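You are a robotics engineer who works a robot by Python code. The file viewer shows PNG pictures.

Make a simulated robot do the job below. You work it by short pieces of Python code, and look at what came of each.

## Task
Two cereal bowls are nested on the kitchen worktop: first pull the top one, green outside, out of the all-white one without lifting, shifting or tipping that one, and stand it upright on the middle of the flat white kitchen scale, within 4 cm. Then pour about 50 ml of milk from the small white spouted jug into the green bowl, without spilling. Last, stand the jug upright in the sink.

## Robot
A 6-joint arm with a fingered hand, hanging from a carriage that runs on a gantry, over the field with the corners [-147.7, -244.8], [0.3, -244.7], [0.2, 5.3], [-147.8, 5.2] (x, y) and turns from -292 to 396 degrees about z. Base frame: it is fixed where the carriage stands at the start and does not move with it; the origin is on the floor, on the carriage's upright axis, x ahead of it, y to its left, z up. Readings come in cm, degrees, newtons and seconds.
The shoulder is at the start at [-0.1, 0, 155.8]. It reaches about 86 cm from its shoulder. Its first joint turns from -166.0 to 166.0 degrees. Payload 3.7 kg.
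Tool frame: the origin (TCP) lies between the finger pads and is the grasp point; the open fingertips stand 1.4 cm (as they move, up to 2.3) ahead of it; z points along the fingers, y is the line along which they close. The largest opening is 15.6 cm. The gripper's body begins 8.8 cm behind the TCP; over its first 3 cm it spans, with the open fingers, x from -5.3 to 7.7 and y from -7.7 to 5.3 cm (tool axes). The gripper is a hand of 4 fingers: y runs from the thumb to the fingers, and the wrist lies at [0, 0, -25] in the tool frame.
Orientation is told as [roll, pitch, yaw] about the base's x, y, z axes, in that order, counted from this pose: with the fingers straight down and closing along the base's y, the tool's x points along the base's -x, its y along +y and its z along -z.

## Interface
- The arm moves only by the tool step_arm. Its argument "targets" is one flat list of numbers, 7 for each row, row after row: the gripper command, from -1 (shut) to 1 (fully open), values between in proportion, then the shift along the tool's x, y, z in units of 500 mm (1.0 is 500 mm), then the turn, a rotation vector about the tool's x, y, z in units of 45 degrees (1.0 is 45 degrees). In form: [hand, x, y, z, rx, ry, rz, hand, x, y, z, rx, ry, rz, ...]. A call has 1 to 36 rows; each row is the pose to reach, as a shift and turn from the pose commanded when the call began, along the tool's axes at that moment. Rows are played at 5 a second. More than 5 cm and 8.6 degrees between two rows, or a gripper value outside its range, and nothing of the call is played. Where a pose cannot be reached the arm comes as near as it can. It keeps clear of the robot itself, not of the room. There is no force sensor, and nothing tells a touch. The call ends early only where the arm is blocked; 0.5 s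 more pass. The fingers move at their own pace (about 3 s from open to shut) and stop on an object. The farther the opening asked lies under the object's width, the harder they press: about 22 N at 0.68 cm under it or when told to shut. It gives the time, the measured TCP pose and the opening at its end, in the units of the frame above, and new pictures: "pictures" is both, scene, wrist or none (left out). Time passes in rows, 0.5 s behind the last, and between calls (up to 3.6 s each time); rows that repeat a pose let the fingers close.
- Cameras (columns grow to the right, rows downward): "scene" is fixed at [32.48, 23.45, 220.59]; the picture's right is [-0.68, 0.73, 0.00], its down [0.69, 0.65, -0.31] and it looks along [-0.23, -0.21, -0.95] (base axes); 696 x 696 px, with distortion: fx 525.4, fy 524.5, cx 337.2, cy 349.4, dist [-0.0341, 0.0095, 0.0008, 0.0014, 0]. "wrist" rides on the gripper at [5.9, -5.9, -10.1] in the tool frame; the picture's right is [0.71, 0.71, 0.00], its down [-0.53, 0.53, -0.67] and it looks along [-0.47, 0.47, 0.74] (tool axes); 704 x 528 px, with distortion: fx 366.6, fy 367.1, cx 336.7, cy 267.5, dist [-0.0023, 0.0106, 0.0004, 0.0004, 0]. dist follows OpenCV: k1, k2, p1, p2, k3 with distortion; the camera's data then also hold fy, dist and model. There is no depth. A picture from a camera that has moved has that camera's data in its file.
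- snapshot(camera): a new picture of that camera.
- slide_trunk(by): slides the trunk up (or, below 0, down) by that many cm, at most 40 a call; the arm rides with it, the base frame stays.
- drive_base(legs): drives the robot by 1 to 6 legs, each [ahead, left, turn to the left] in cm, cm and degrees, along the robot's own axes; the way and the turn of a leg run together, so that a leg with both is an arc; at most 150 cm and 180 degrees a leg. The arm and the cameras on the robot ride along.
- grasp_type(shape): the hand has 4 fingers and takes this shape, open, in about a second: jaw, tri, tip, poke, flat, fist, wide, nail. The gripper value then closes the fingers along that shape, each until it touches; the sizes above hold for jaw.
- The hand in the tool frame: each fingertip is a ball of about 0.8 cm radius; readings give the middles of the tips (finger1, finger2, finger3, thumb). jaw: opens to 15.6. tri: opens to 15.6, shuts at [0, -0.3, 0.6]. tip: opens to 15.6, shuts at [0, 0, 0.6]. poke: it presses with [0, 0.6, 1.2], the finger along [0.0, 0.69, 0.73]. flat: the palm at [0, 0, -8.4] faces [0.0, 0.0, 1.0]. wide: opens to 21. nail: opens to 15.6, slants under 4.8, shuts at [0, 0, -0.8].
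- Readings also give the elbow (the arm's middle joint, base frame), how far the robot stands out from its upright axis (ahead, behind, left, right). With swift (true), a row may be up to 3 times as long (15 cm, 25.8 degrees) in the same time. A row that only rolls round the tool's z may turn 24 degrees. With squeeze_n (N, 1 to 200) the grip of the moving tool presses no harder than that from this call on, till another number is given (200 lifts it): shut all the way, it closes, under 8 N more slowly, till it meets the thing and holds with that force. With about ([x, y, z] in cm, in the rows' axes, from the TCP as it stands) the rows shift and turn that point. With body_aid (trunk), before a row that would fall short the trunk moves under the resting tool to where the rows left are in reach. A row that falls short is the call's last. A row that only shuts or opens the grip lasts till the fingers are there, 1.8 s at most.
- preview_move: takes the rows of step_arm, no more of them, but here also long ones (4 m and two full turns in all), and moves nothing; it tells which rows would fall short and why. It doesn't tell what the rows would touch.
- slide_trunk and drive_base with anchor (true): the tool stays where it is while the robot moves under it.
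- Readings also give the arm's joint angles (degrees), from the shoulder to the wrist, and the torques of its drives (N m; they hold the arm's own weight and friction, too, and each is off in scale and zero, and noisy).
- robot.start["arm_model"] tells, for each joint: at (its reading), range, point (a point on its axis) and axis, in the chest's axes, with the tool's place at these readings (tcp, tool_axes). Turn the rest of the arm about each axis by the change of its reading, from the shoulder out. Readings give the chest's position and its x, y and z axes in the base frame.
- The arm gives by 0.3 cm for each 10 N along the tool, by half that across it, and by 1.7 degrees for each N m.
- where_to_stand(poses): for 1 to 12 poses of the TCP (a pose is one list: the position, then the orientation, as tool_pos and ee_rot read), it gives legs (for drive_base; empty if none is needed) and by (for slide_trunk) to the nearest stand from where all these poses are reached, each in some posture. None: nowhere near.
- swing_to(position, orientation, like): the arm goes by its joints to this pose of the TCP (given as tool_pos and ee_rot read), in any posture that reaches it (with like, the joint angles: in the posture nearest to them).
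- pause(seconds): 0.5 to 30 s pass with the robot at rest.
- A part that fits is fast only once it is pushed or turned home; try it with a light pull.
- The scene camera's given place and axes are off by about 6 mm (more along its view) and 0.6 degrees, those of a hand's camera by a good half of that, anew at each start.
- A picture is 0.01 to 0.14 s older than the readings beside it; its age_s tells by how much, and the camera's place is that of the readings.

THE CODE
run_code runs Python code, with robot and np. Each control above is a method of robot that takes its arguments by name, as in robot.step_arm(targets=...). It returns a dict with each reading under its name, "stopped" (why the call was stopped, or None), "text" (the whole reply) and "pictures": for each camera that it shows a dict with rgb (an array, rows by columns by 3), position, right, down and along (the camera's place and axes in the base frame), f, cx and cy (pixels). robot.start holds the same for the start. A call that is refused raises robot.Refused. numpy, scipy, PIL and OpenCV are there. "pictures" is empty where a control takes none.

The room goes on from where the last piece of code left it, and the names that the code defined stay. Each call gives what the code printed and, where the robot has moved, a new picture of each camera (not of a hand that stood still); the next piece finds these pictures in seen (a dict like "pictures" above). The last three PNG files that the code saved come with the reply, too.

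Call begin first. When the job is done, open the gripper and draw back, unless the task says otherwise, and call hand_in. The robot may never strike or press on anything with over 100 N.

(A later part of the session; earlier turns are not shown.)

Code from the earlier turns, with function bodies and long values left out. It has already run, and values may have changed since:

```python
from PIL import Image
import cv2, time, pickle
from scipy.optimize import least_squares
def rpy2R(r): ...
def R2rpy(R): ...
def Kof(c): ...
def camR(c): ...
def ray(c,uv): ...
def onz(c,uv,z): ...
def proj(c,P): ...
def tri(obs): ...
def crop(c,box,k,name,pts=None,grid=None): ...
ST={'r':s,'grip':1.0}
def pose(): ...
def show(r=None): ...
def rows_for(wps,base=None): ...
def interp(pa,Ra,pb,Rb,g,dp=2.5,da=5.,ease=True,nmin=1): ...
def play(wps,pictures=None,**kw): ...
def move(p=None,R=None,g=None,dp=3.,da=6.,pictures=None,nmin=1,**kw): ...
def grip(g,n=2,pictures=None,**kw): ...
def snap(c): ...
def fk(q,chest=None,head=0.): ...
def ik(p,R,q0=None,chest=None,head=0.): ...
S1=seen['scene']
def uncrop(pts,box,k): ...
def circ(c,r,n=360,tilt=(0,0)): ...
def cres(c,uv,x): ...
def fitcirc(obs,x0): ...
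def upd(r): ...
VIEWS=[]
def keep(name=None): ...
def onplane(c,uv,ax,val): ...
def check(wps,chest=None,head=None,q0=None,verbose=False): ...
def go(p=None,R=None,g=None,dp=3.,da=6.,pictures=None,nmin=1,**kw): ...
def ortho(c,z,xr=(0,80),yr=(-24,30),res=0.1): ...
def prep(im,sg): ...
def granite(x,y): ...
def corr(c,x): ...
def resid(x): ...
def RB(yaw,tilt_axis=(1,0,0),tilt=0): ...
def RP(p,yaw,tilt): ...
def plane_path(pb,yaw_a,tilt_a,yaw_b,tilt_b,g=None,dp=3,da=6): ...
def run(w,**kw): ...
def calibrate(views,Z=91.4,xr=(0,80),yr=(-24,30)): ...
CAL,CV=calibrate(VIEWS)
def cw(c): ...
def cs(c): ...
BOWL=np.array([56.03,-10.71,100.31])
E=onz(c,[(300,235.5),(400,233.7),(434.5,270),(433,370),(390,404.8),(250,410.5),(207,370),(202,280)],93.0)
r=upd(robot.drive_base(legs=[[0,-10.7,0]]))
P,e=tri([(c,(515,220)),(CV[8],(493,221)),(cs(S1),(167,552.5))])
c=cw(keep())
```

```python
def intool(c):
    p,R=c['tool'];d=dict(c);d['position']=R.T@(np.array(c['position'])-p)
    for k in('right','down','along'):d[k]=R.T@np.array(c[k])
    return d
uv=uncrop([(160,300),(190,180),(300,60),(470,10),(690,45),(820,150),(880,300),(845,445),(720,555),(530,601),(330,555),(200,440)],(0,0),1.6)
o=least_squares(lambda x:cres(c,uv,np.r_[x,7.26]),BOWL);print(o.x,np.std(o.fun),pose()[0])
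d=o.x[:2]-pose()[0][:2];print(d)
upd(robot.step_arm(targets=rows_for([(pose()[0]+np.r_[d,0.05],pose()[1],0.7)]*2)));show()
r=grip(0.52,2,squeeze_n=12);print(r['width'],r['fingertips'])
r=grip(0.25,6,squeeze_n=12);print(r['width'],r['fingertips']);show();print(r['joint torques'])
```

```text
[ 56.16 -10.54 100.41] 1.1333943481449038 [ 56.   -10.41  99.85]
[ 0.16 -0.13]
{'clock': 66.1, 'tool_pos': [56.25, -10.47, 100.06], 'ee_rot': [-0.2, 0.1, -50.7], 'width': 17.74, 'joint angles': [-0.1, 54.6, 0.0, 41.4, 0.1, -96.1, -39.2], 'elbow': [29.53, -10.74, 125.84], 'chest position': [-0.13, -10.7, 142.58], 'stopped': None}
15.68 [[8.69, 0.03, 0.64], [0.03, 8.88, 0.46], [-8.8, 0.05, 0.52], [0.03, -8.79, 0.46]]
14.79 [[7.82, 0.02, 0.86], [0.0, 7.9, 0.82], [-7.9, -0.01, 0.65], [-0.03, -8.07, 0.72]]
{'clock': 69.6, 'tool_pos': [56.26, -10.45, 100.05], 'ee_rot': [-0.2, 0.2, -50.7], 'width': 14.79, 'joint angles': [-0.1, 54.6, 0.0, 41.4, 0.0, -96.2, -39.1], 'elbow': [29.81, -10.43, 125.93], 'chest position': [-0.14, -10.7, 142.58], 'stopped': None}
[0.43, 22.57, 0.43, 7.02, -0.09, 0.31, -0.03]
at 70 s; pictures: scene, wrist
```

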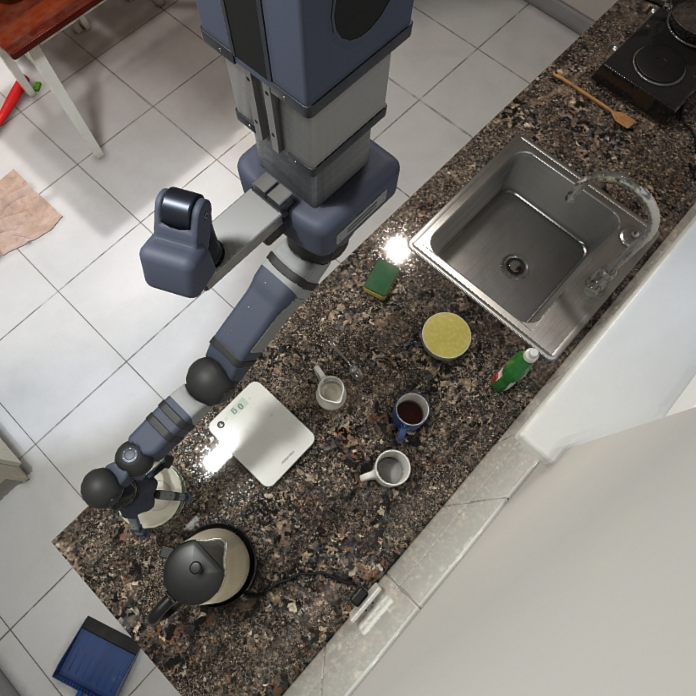

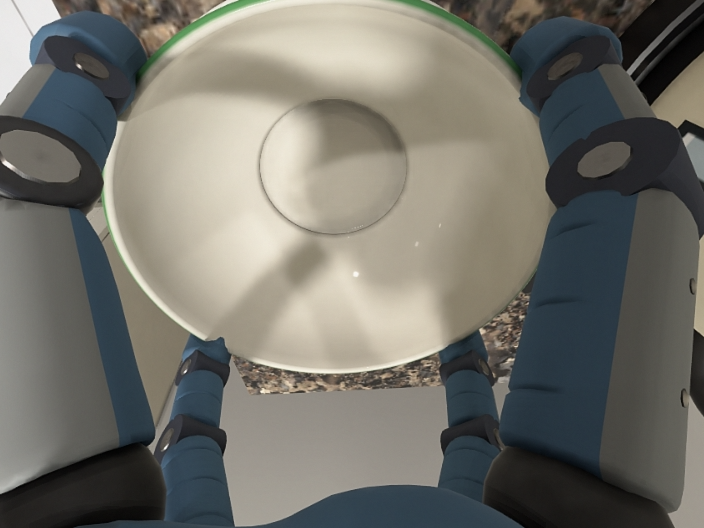

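```python
Sg=seen['scene'];Wg=seen['wrist'];pg,Rg=pose()
def rel(d,n,g=None,hold=1,**kw):
    p,R=pose();g=ST['grip'] if g is None else g
    w=[(p+np.array(d)*(lambda t:t*t*(3-2*t))((i+1)/n),R,g) for i in range(n)]
    return run(w+[w[-1]]*hold,**kw)
r=rel((0,0,1.5),10);show();print(r['fingertips'],r['joint torques'])
c=cw(keep());S=snap('scene')
WH=np.array([56.1,-10.65,97.9])
crop(c,(0,0,704,528),1.6,'a.png',pts=proj(c,circ(WH,7.4,90)))
a=Image.new('RGB',(1400,700))
for k,im in enumerate((Sg,S)): a.paste(Image.fromarray(im['rgb']).crop((110,450,210,550)).resize((700,700),Image.BICUBIC),(700*k,0))
a.save('b.png')
```

```text
{'clock': 71.9, 'tool_pos': [56.11, -10.64, 101.37], 'ee_rot': [-0.1, 0.1, -50.7], 'width': 14.78, 'joint angles': [-0.1, 54.3, 0.0, 45.0, 0.1, -99.5, -39.2], 'elbow': [29.34, -10.64, 125.68], 'chest position': [-0.16, -10.7, 142.58], 'stopped': None}
[[7.77, -0.04, 0.78], [0.0, 7.9, 0.82], [-7.96, -0.08, 0.74], [0.05, -8.21, 0.72]] [0.74, 25.03, -0.13, 8.72, -0.01, -0.08, 0.1]
at 72 s; pictures: scene, wrist, a.png, b.png
```

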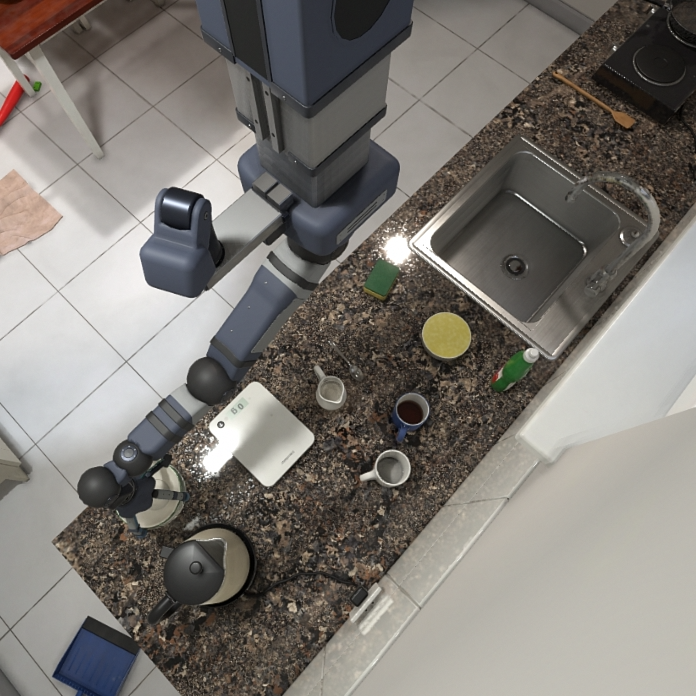

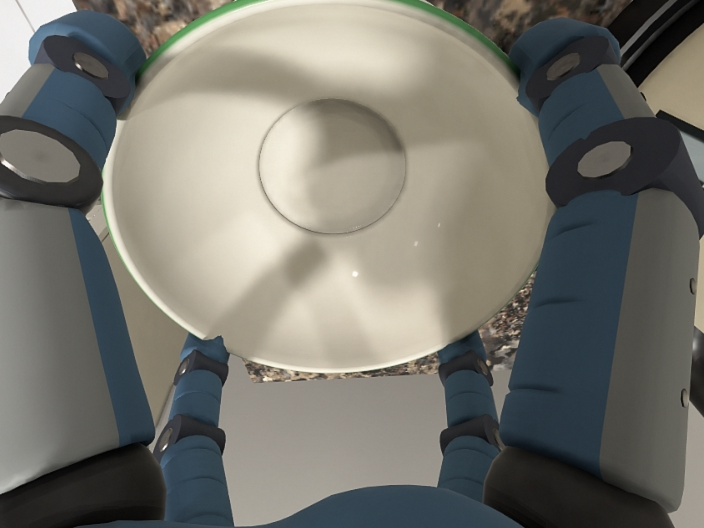

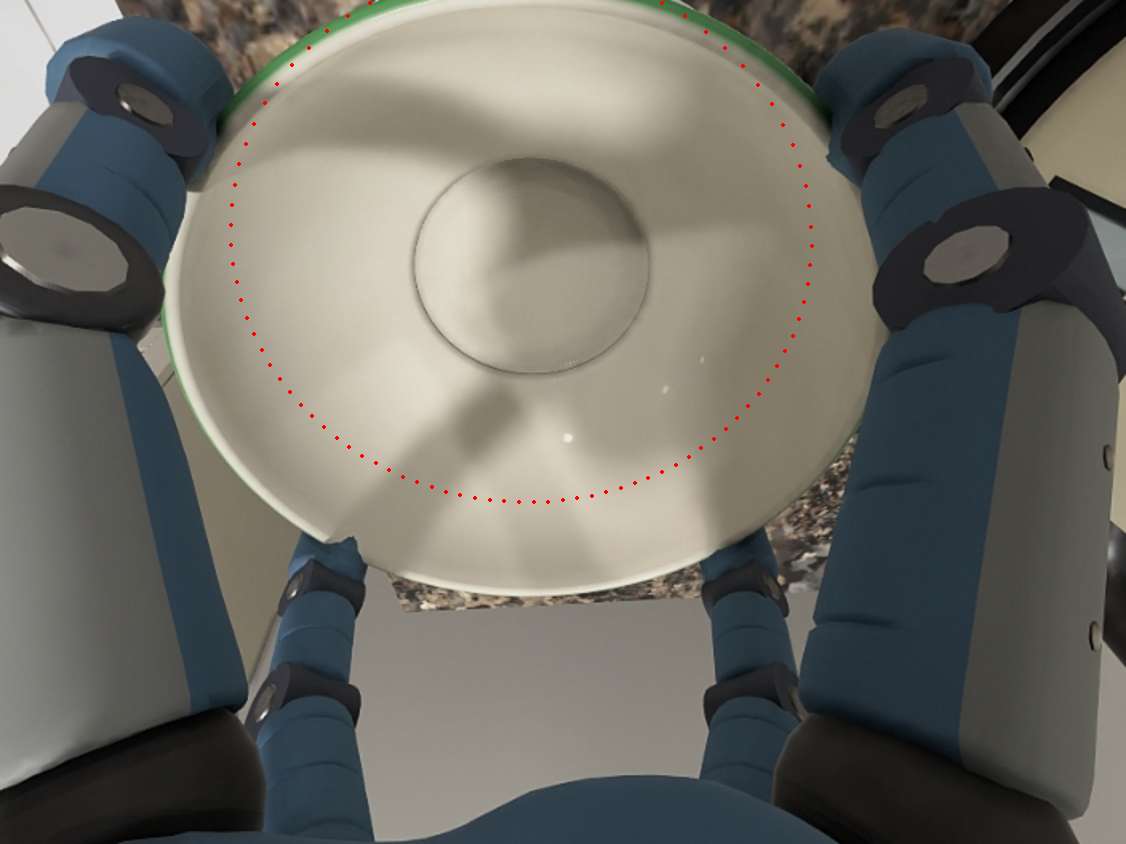

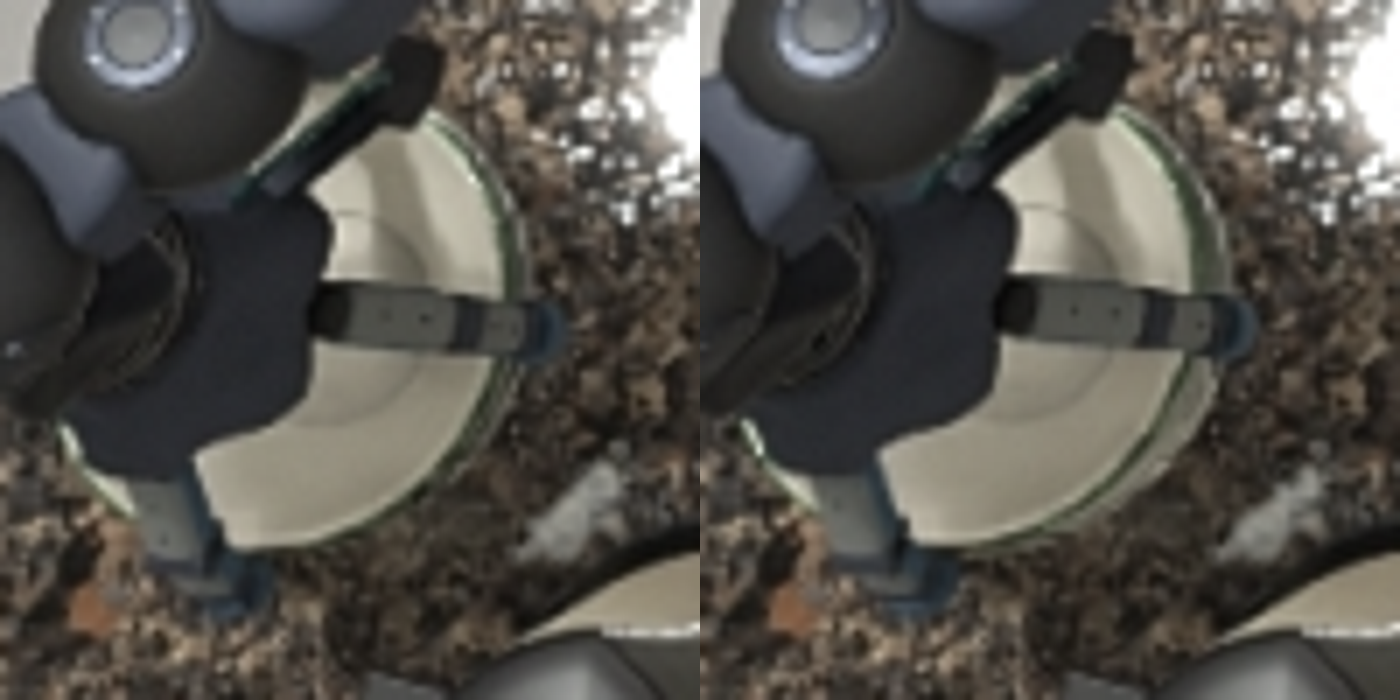

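```python
r=rel((0,0,6.3),14);show();print(r['fingertips'],r['joint torques'])
S=snap('scene')
a=Image.new('RGB',(1400,700))
for k,im in enumerate((Sg,S)): a.paste(Image.fromarray(im['rgb']).crop((110,450,210,550)).resize((700,700),Image.BICUBIC),(700*k,0))
a.save('b.png')
```

```text
{'clock': 75.1, 'tool_pos': [56.4, -10.55, 107.68], 'ee_rot': [-0.1, 0.1, -50.7], 'width': 14.78, 'joint angles': [0.0, 57.0, 0.0, 53.0, 0.1, -110.1, -39.2], 'elbow': [30.21, -10.83, 127.15], 'chest position': [-0.15, -10.7, 142.58], 'stopped': None}
[[7.83, -0.11, 0.85], [0.0, 7.9, 0.82], [-7.96, -0.08, 0.74], [0.05, -8.21, 0.72]] [0.59, 24.99, -0.08, 8.35, -0.1, -0.29, 0.02]
at 75 s; pictures: scene, wrist, b.png
```

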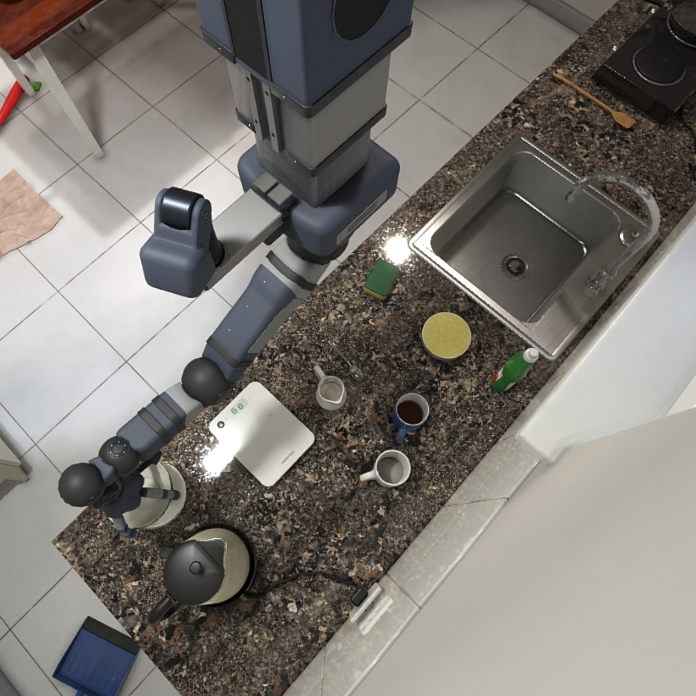

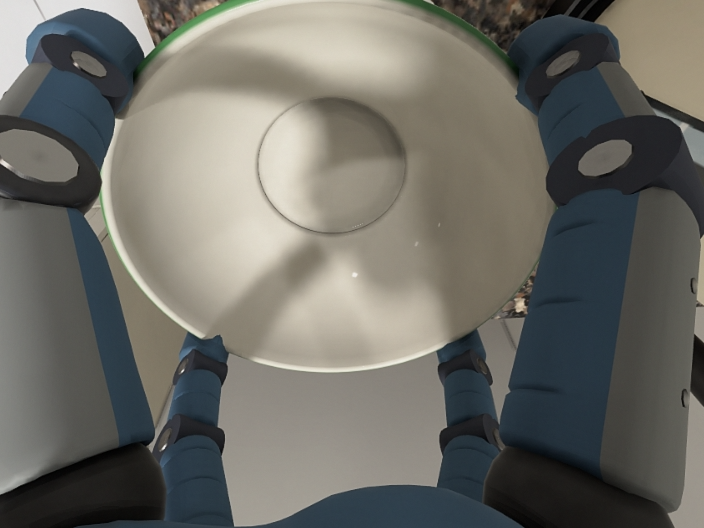

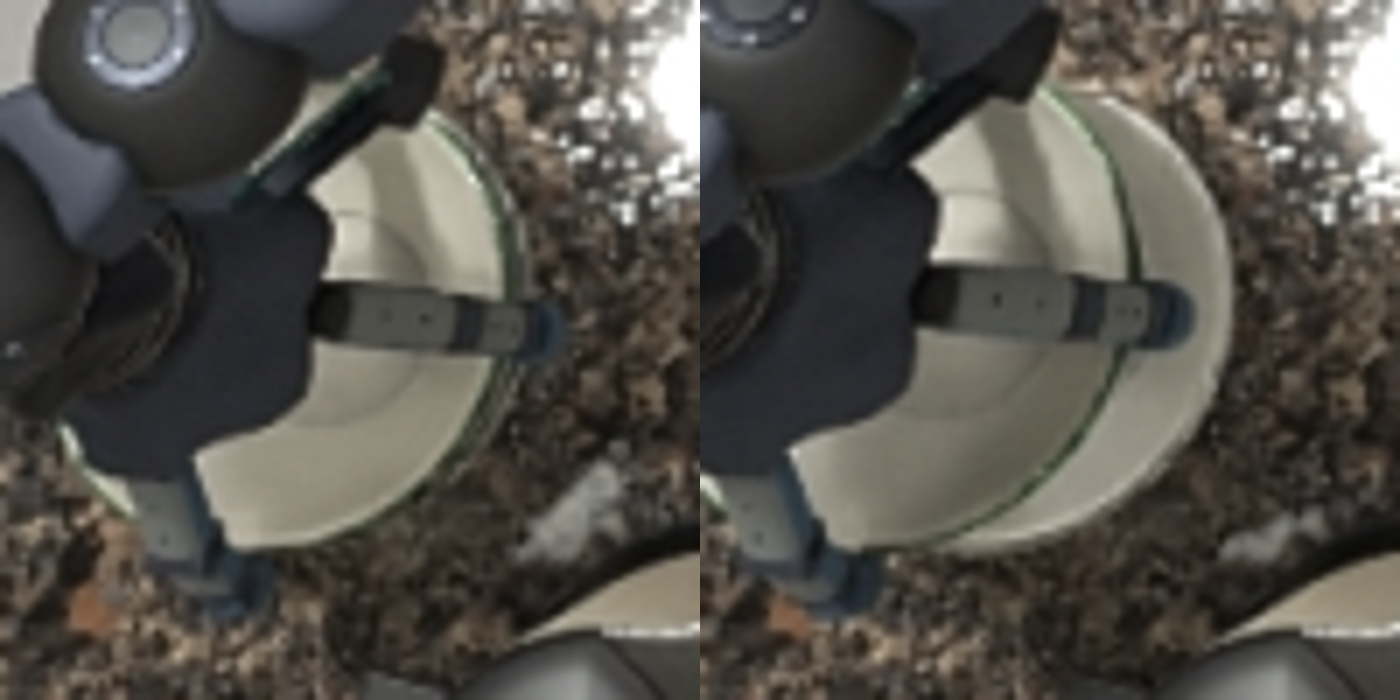

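```python
r=upd(robot.drive_base(legs=[[-25,0,0]]));show();print(r['robot x, y, heading'],r['fingertips'])
go((29.2,-2.1,103),(0,0,-51),dp=1.5);show()
c=cw(keep())
```

```text
{'clock': 77.1, 'tool_pos': [31.21, -10.72, 107.65], 'ee_rot': [0.0, 0.1, -50.6], 'width': 14.79, 'joint angles': [0.0, 56.8, 0.0, 53.3, 0.1, -110.3, -39.3], 'elbow': [5.24, -10.56, 126.71], 'chest position': [-25.09, -10.85, 142.6], 'stopped': None}
[-25.04, -11.1, 0.2] [[7.83, -0.11, 0.85], [0.0, 7.9, 0.82], [-7.96, -0.08, 0.74], [0.05, -8.21, 0.72]]
{'clock': 80.2, 'tool_pos': [29.32, -1.91, 103.09], 'ee_rot': [-0.3, 0.0, -51.1], 'width': 14.74, 'joint angles': [-9.0, 51.6, 0.0, 54.2, 0.0, -106.0, -29.7], 'elbow': [3.34, -5.98, 124.24], 'chest position': [-25.13, -10.85, 142.6], 'stopped': None}
at 80 s; pictures: scene, wrist
```

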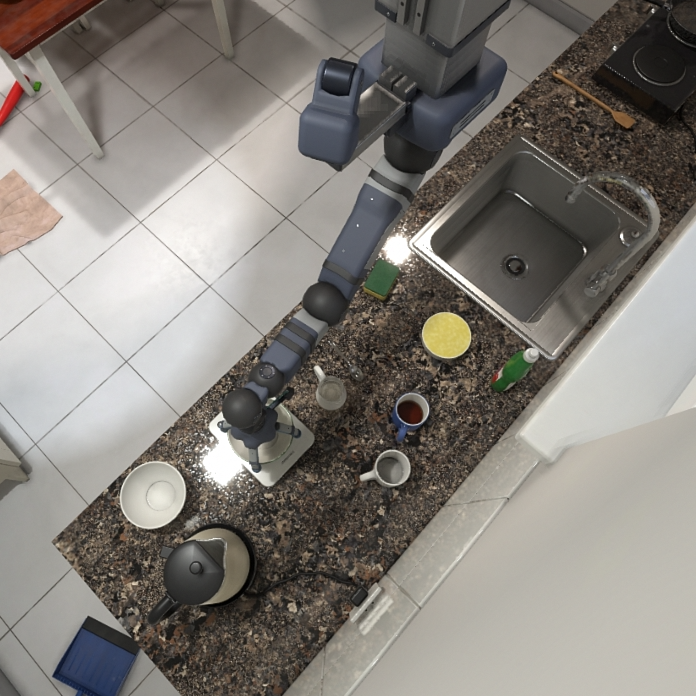

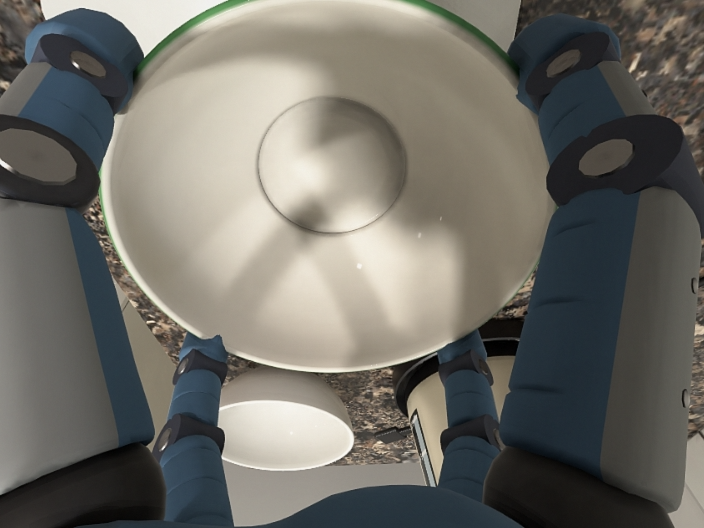

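```python
def gray(c): return cv2.cvtColor(c['rgb'],cv2.COLOR_RGB2GRAY).astype(np.float32)
def ringpos(c,ref,box=(250,90,415,242)):
    f=lambda im:np.minimum(cv2.GaussianBlur(gray(im),(0,0),.8)-cv2.GaussianBlur(gray(im),(0,0),3),0)
    t=f(ref)[box[1]:box[3],box[0]:box[2]];m=cv2.matchTemplate(f(c)[box[1]-15:box[3]+15,box[0]-15:box[2]+15],t,cv2.TM_CCOEFF_NORMED)
    _,mx,_,(a,b)=cv2.minMaxLoc(m)
    da=.5*(m[b,a-1]-m[b,a+1])/(m[b,a-1]-2*mx+m[b,a+1]);db=.5*(m[b-1,a]-m[b+1,a])/(m[b-1,a]-2*mx+m[b+1,a])
    return np.array([a+da-15,b+db-15,mx])
ref=c
r=go((29.2,-2.1,100.5),(0,0,-51),dp=0.7,pictures='wrist');print(r['tool_pos'],r['joint torques'],ringpos(r['pictures']['wrist'],ref))
for k in range(5):
    r=rel((0,0,-0.25),2,hold=0,pictures='wrist');rp=ringpos(r['pictures']['wrist'],ref)
    print(r['tool_pos'],r['joint torques'],rp,r['width'])
    if rp[1]>1.2 or r['joint torques'][1]<19.5: break
```

```text
[29.17, -2.32, 100.5] [-0.08, 24.89, 0.03, 8.03, -0.19, -0.16, 0.18] [0.48 0.03 0.95]
[29.16, -2.28, 100.36] [0.55, 24.02, -0.52, 8.95, -0.03, 0.01, 0.04] [ 0.84 -0.06  0.98] 14.76
[29.27, -2.34, 100.03] [0.76, 24.14, 0.05, 9.01, -0.1, -0.08, 0.08] [ 0.69 -0.25  0.95] 14.79
[29.11, -2.31, 99.76] [0.76, 24.01, -0.26, 9.89, -0.03, -0.16, 0.11] [ 0.82 -0.08  0.97] 14.77
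[29.14, -2.17, 99.59] [0.33, 24.3, 0.22, 9.12, -0.04, -0.12, 0.1] [ 0.83 -0.08  0.97] 14.77
[29.06, -2.24, 99.38] [0.98, 23.05, -0.25, 6.97, -0.15, -0.04, 0.13] [0.81 0.1  0.97] 14.76
at 86 s; pictures: scene, wrist
```

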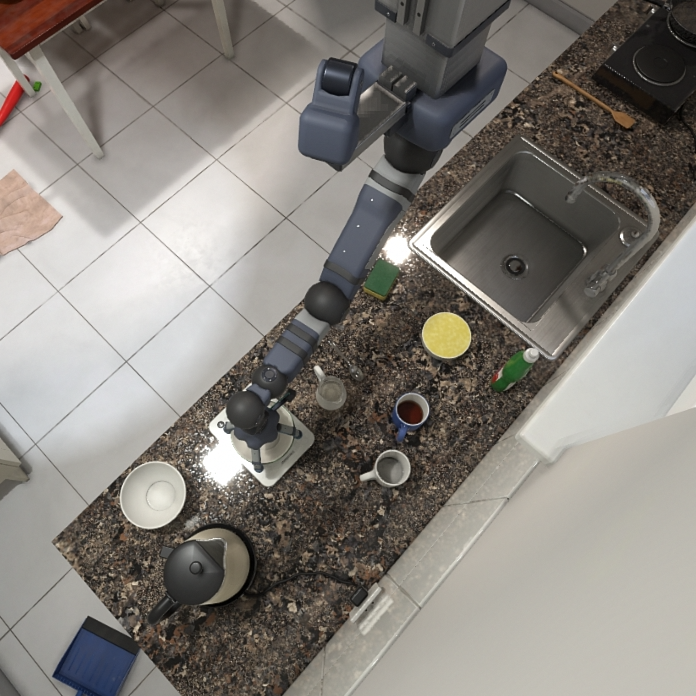

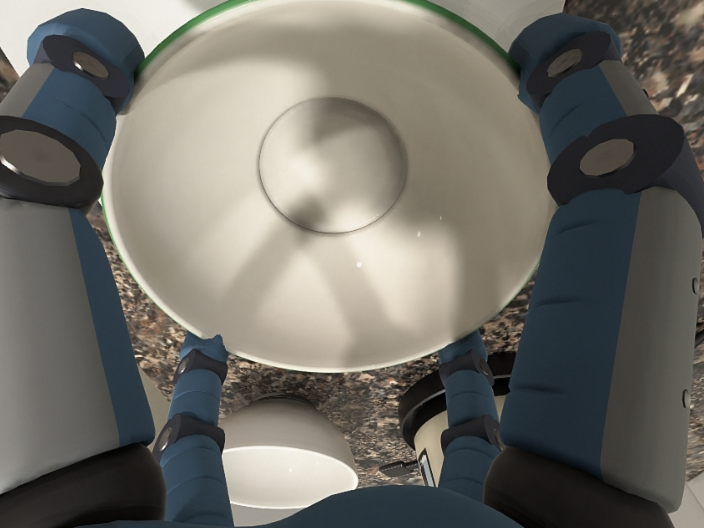

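```python
r=rel((0,0,-0.12),2,hold=0,pictures='wrist');rp=ringpos(r['pictures']['wrist'],ref)
print(r['tool_pos'],r['joint torques'],rp,r['width'])
assert r['joint torques'][1]<23.3 and r['joint torques'][3]<7.8
r=grip(0.5,2,pictures='wrist');print(r['width'],ringpos(r['pictures']['wrist'],ref))
r=grip(0.75,2,pictures='wrist');print(r['width'],ringpos(r['pictures']['wrist'],ref))
rel((0,0,7),8);show()
c=cw(keep())
```

```text
[29.11, -2.2, 99.34] [0.41, 22.13, 0.28, 6.84, -0.15, 0.36, 0.07] [ 0.36 -0.05  0.96] 14.76
15.59 [-2.71  0.81  0.91]
18.23 [-2.64  0.61  0.89]
{'clock': 92.3, 'tool_pos': [29.18, -2.2, 106.2], 'ee_rot': [0.3, 0.2, -51.1], 'width': 18.23, 'joint angles': [-8.7, 52.3, 0.0, 59.5, 0.7, -111.6, -30.7], 'elbow': [3.23, -6.13, 124.71], 'chest position': [-25.13, -10.85, 142.6], 'stopped': None}
at 92 s; pictures: scene, wrist
```

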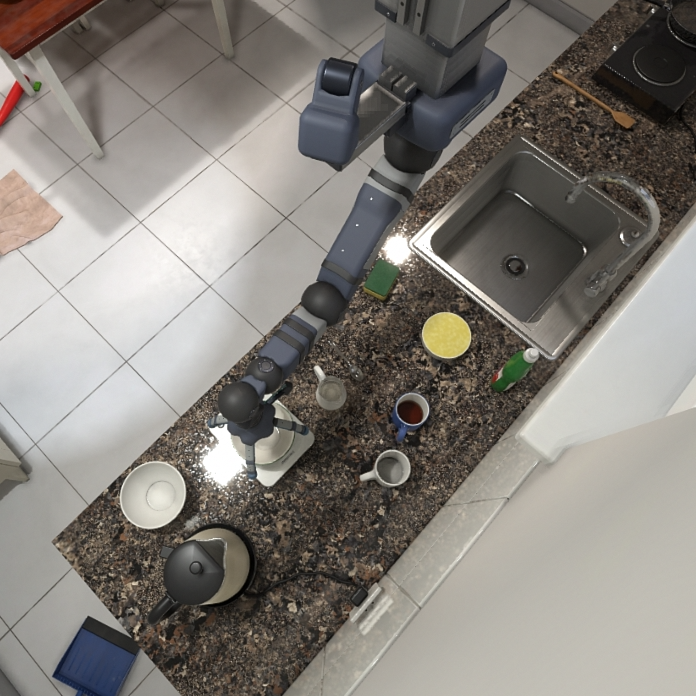

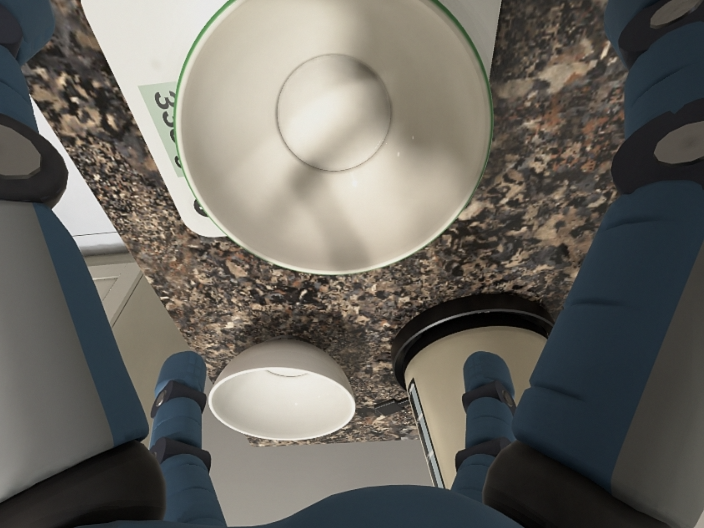

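```python
upd(robot.slide_trunk(by=15));show()
go((20,-13,109),(0,0,-30));c=cw(keep('a.png'));show();iv0=len(VIEWS)-1
go((10,-4,107),(0,0,40));c=cw(keep('b.png'));show()
go((5,0,107),(0,0,-40));c=cw(keep('c.png'));show()
```

```text
{'clock': 94.6, 'tool_pos': [29.09, -2.23, 121.05], 'ee_rot': [0.3, 0.3, -51.1], 'width': 18.23, 'joint angles': [-8.7, 52.4, 0.0, 59.4, 0.7, -111.7, -30.7], 'elbow': [3.48, -6.55, 139.26], 'chest position': [-25.06, -10.93, 157.35], 'stopped': None}
{'clock': 97.1, 'tool_pos': [20.15, -13.15, 109.0], 'ee_rot': [-0.1, -0.3, -29.6], 'width': 18.23, 'joint angles': [3.1, 27.9, 0.0, 80.5, -0.6, -108.2, -62.7], 'elbow': [-6.27, -11.79, 129.09], 'chest position': [-25.06, -10.93, 157.36], 'stopped': None}
{'clock': 100.8, 'tool_pos': [9.98, -3.91, 107.35], 'ee_rot': [-0.1, -0.1, 39.9], 'width': 18.23, 'joint angles': [-10.9, 11.3, 0.0, 102.6, 0.1, -113.8, -118.8], 'elbow': [-15.32, -9.12, 124.69], 'chest position': [-25.06, -10.93, 157.36], 'stopped': None}
{'clock': 105.1, 'tool_pos': [5.22, 0.04, 106.91], 'ee_rot': [0.0, 0.3, -39.9], 'width': 18.23, 'joint angles': [-19.4, 5.5, 0.0, 109.4, 0.4, -115.1, -30.7], 'elbow': [-18.56, -8.85, 123.97], 'chest position': [-25.06, -10.93, 157.36], 'stopped': None}
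at 105 s; pictures: scene, wrist, a.png, b.png, c.png
```

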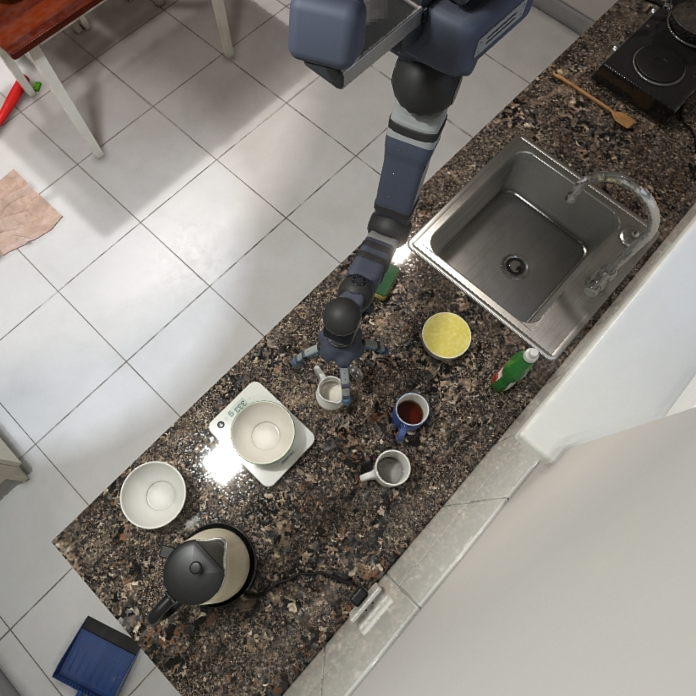

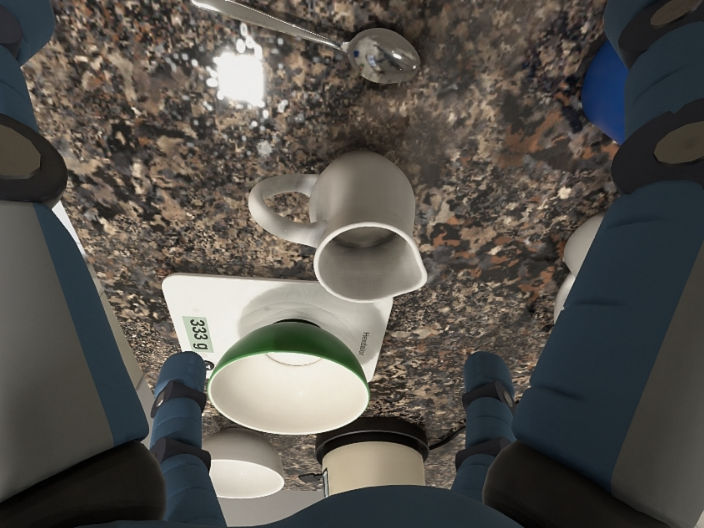

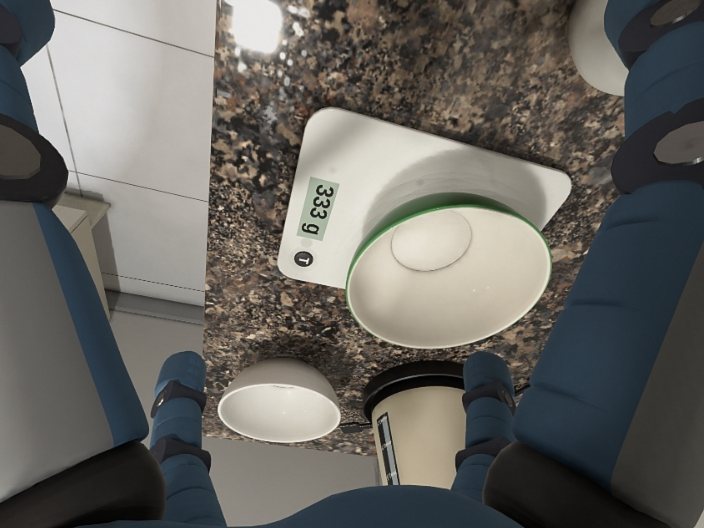

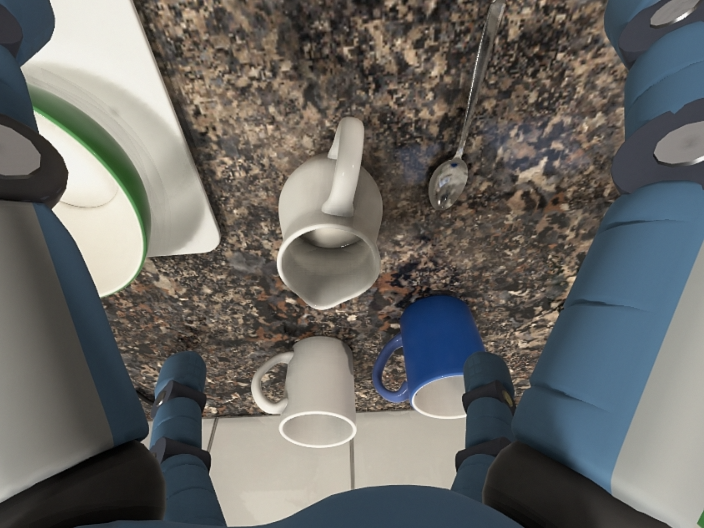

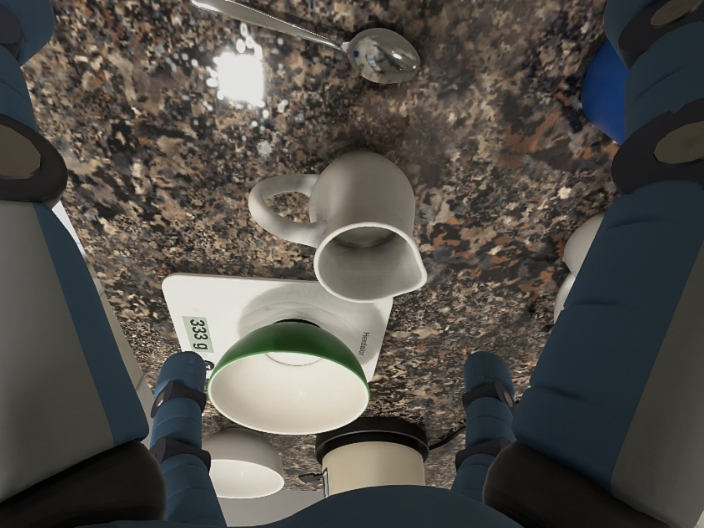

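```python
JA=cw(VIEWS[-1]);JB=cw(VIEWS[-2]);JC=CV[5];S2=cs(seen['scene'])
crop(JA,(240,140,440,315),5.5,'a.png',grid=10)
crop(JB,(265,110,395,320),5,'b.png',grid=10)
crop(JC,(180,290,320,420),8,'c.png',grid=10)
```

```text
at 105 s; pictures: a.png, b.png, c.png
```

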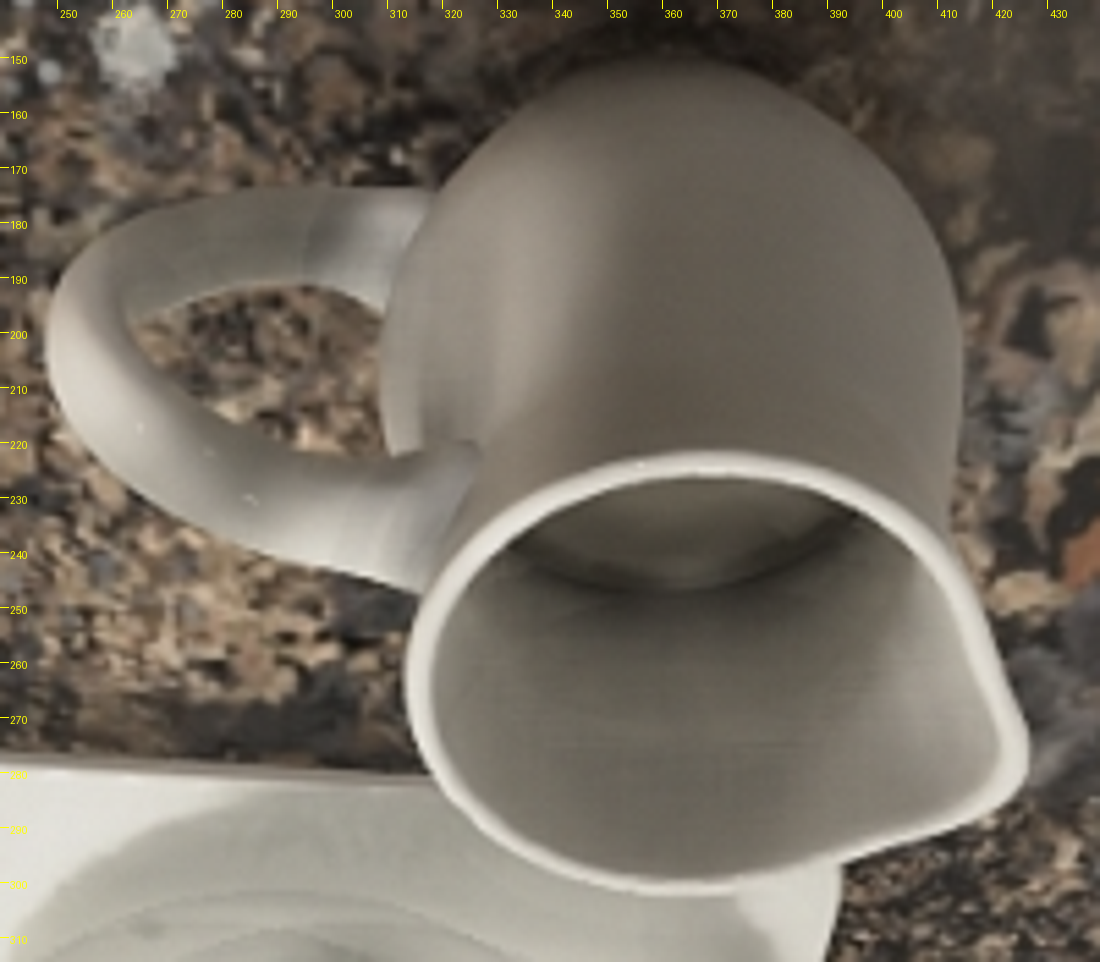

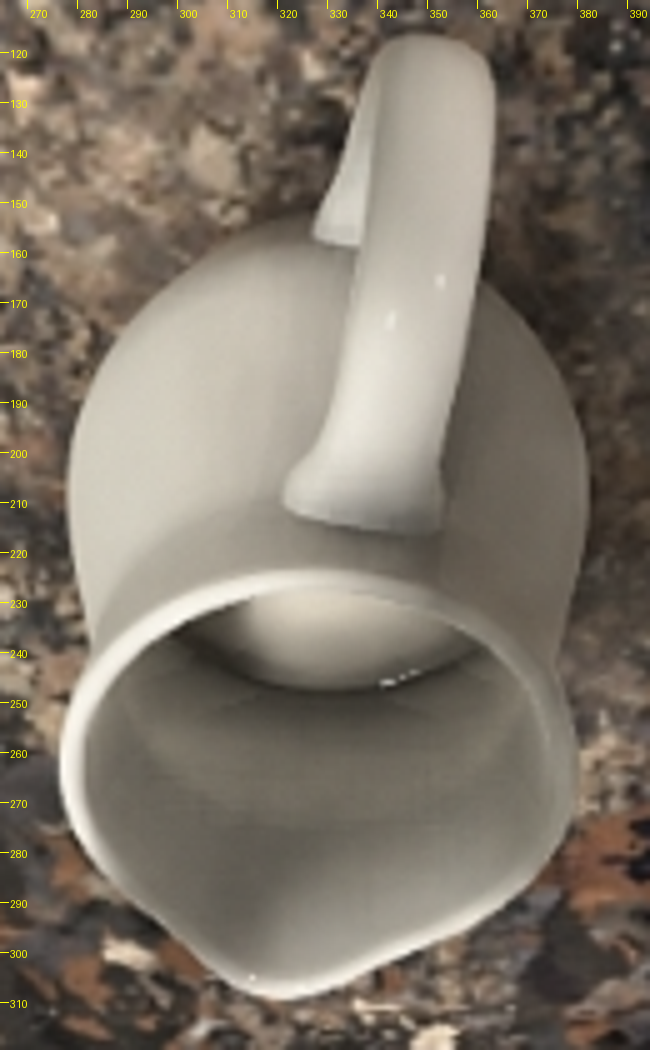

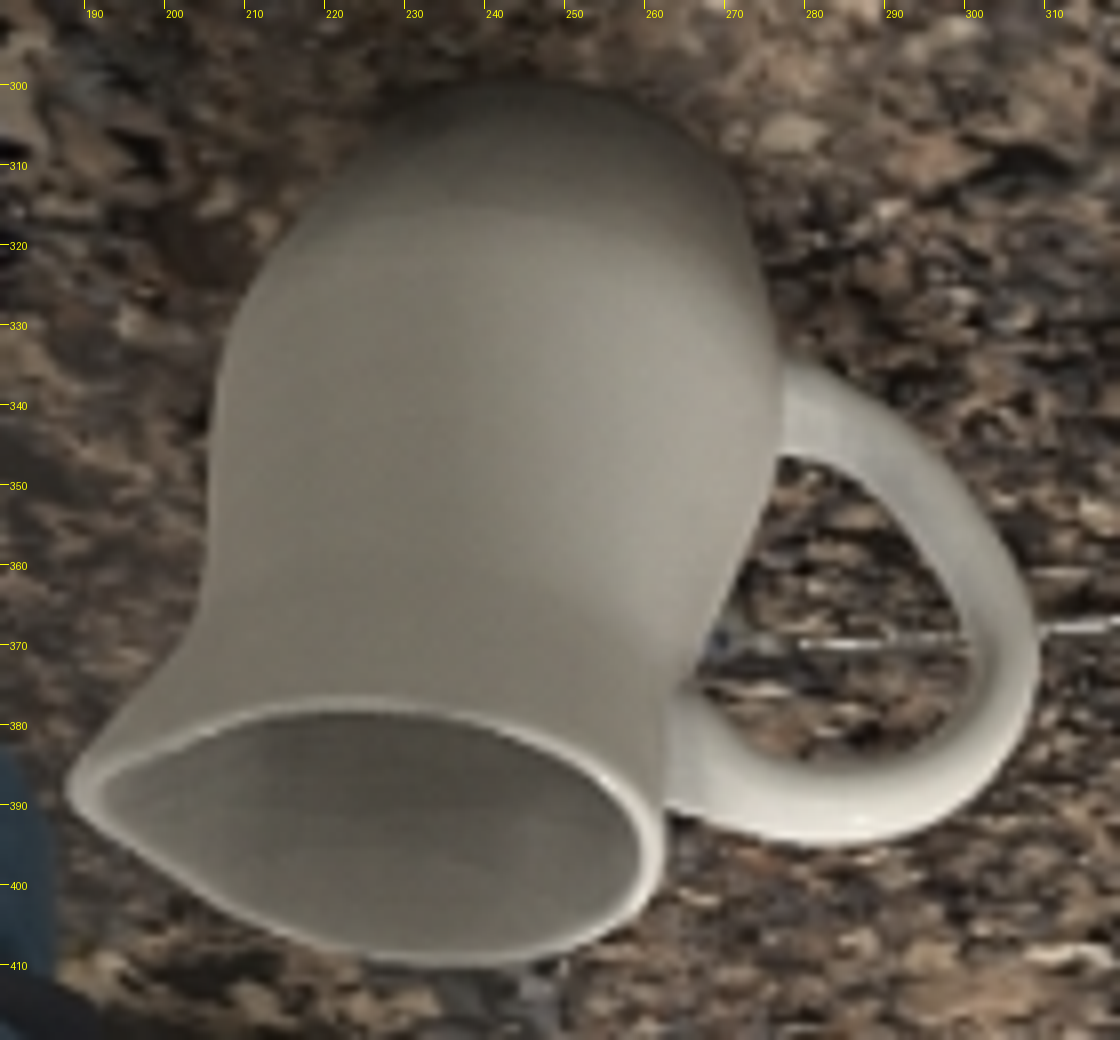

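```python
rA=uncrop([(418,680),(440,590),(520,515),(620,472),(710,463),(810,478),(890,518),(445,780),(520,850),(620,884),(690,887)],(240,140),5.5)
rB=uncrop([(72,765),(100,680),(170,615),(250,586),(320,580),(400,592),(490,640),(550,705),(568,780)],(265,110),5)
rC=uncrop([(270,712),(360,703),(470,717),(570,758),(635,810),(654,860),(620,920),(530,953),(440,960)],(180,290),8)
JR,e=fitcirc([(JA,rA),(JB,rB),(JC,rC)],[11,2,100,2.8]);print('rim',JR,e)
sA=uncrop([(1013,762)],(240,140),5.5)[0];sB=uncrop([(268,988)],(265,110),5)[0];sC=uncrop([(84,792)],(180,290),8)[0]
SP,e=tri([(JA,sA),(JB,sB),(JC,sC)]);print('spout',SP,e,'dir',np.degrees(np.arctan2(*(SP-JR[:3])[1::-1])),np.linalg.norm((SP-JR[:3])[:2]))
hB=uncrop([(432,60),(425,200),(400,380),(365,500)],(265,110),5)
for uv,z in zip(hB,(97.5,98.8,99.3,99)):
    P=onz(JB,uv,z);d=P[:2]-JR[:2];print('handle',P,np.degrees(np.arctan2(-d[1],-d[0])),np.linalg.norm(d))
# profile from silhouettes: distance of each silhouette ray from the axis
def prof(c,uvs):
    for d in ray(c,uvs):
        p=np.array(c['position']);t=np.dot(JR[:2]-p[:2],d[:2])/np.dot(d[:2],d[:2]);Q=p+t*d
        print('   z %.2f r %.2f'%(Q[2],np.linalg.norm(Q[:2]-JR[:2])),end=';')
    print()
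prof(JC,uncrop([(742,200),(765,290),(782,380),(776,480),(740,570),(700,660),(665,740)],(180,290),8))
prof(JC,uncrop([(340,170),(280,240),(232,325),(213,400),(208,500),(203,600),(150,690)],(180,290),8))
prof(JB,uncrop([(100,370),(75,440),(68,500),(75,570),(90,645),(570,390),(588,470),(582,550),(556,665)],(265,110),5))
mB=uncrop([(180,635),(240,675),(330,690),(420,677),(478,652)],(265,110),5);mA=uncrop([(520,548),(590,582),(670,592),(780,570),(860,520)],(240,140),5.5)
for rr in (2.8,3.0,3.2):
    o=least_squares(lambda z:np.r_[cres(JB,mB,np.r_[JR[:2],z,rr]),cres(JA,mA,np.r_[JR[:2],z,rr])],[95.]);print('milk',rr,o.x,np.std(o.fun))
gA=uncrop([(210,391),(230,366),(290,351),(345,366),(369,396),(345,424),(290,434),(235,420)],(0,0),1)
cA=cw(VIEWS[iv0]);gB=np.array([(348,292),(365,250),(410,217),(460,206),(515,218),(549,262),(530,315),(470,343),(420,348),(365,328)],float)
GB,e=fitcirc([(JA,gA),(cA,gB)],[29,-2,99.7,7.3]);print('green bowl',GB,e)
crop(S2,(205,375,325,495),9,'a.png',pts=proj(S2,circ(GB,7.26,40)))
```

```text
rim [ 10.9    2.48 101.04   2.95] 0.42641922390443066
spout [ 11.85   6.14 100.89] [array([-1. ,  1.4]), array([ 1.7, -0.5]), array([-0.7, -0.4])] dir 75.3947018395785 3.781103810535121
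handle [ 8.94 -4.64 97.5 ] 74.60653423267647 7.3840958012432605
handle [ 9.11 -3.66 98.8 ] 73.77565691704527 6.393980831165021
handle [ 9.53 -1.84 99.3 ] 72.42393935004218 4.531248020030356
handle [10.08 -0.14 99.  ] 72.59432834104892 2.7375830990377046
   z 90.41 r 2.65;   z 92.05 r 3.20;   z 93.62 r 3.64;   z 95.30 r 3.76;   z 96.75 r 3.47;   z 98.13 r 3.14;   z 99.29 r 2.88;
   z 91.41 r 3.01;   z 92.89 r 3.49;   z 94.46 r 3.74;   z 95.66 r 3.67;   z 97.10 r 3.34;   z 98.47 r 3.03;   z 99.81 r 3.30;
   z 92.88 r 3.55;   z 94.99 r 3.68;   z 96.45 r 3.59;   z 97.88 r 3.31;   z 99.25 r 2.94;   z 93.06 r 3.70;   z 95.34 r 3.77;   z 97.14 r 3.52;   z 99.35 r 2.99;
milk 2.8 [95.85] 1.2090603289714765
milk 3.0 [95.56] 1.0563998955641012
milk 3.2 [95.27] 0.9859103666434812
green bowl [29.34 -1.96 99.49  7.41] 1.492124803568624
at 105 s; pictures: a.png
```

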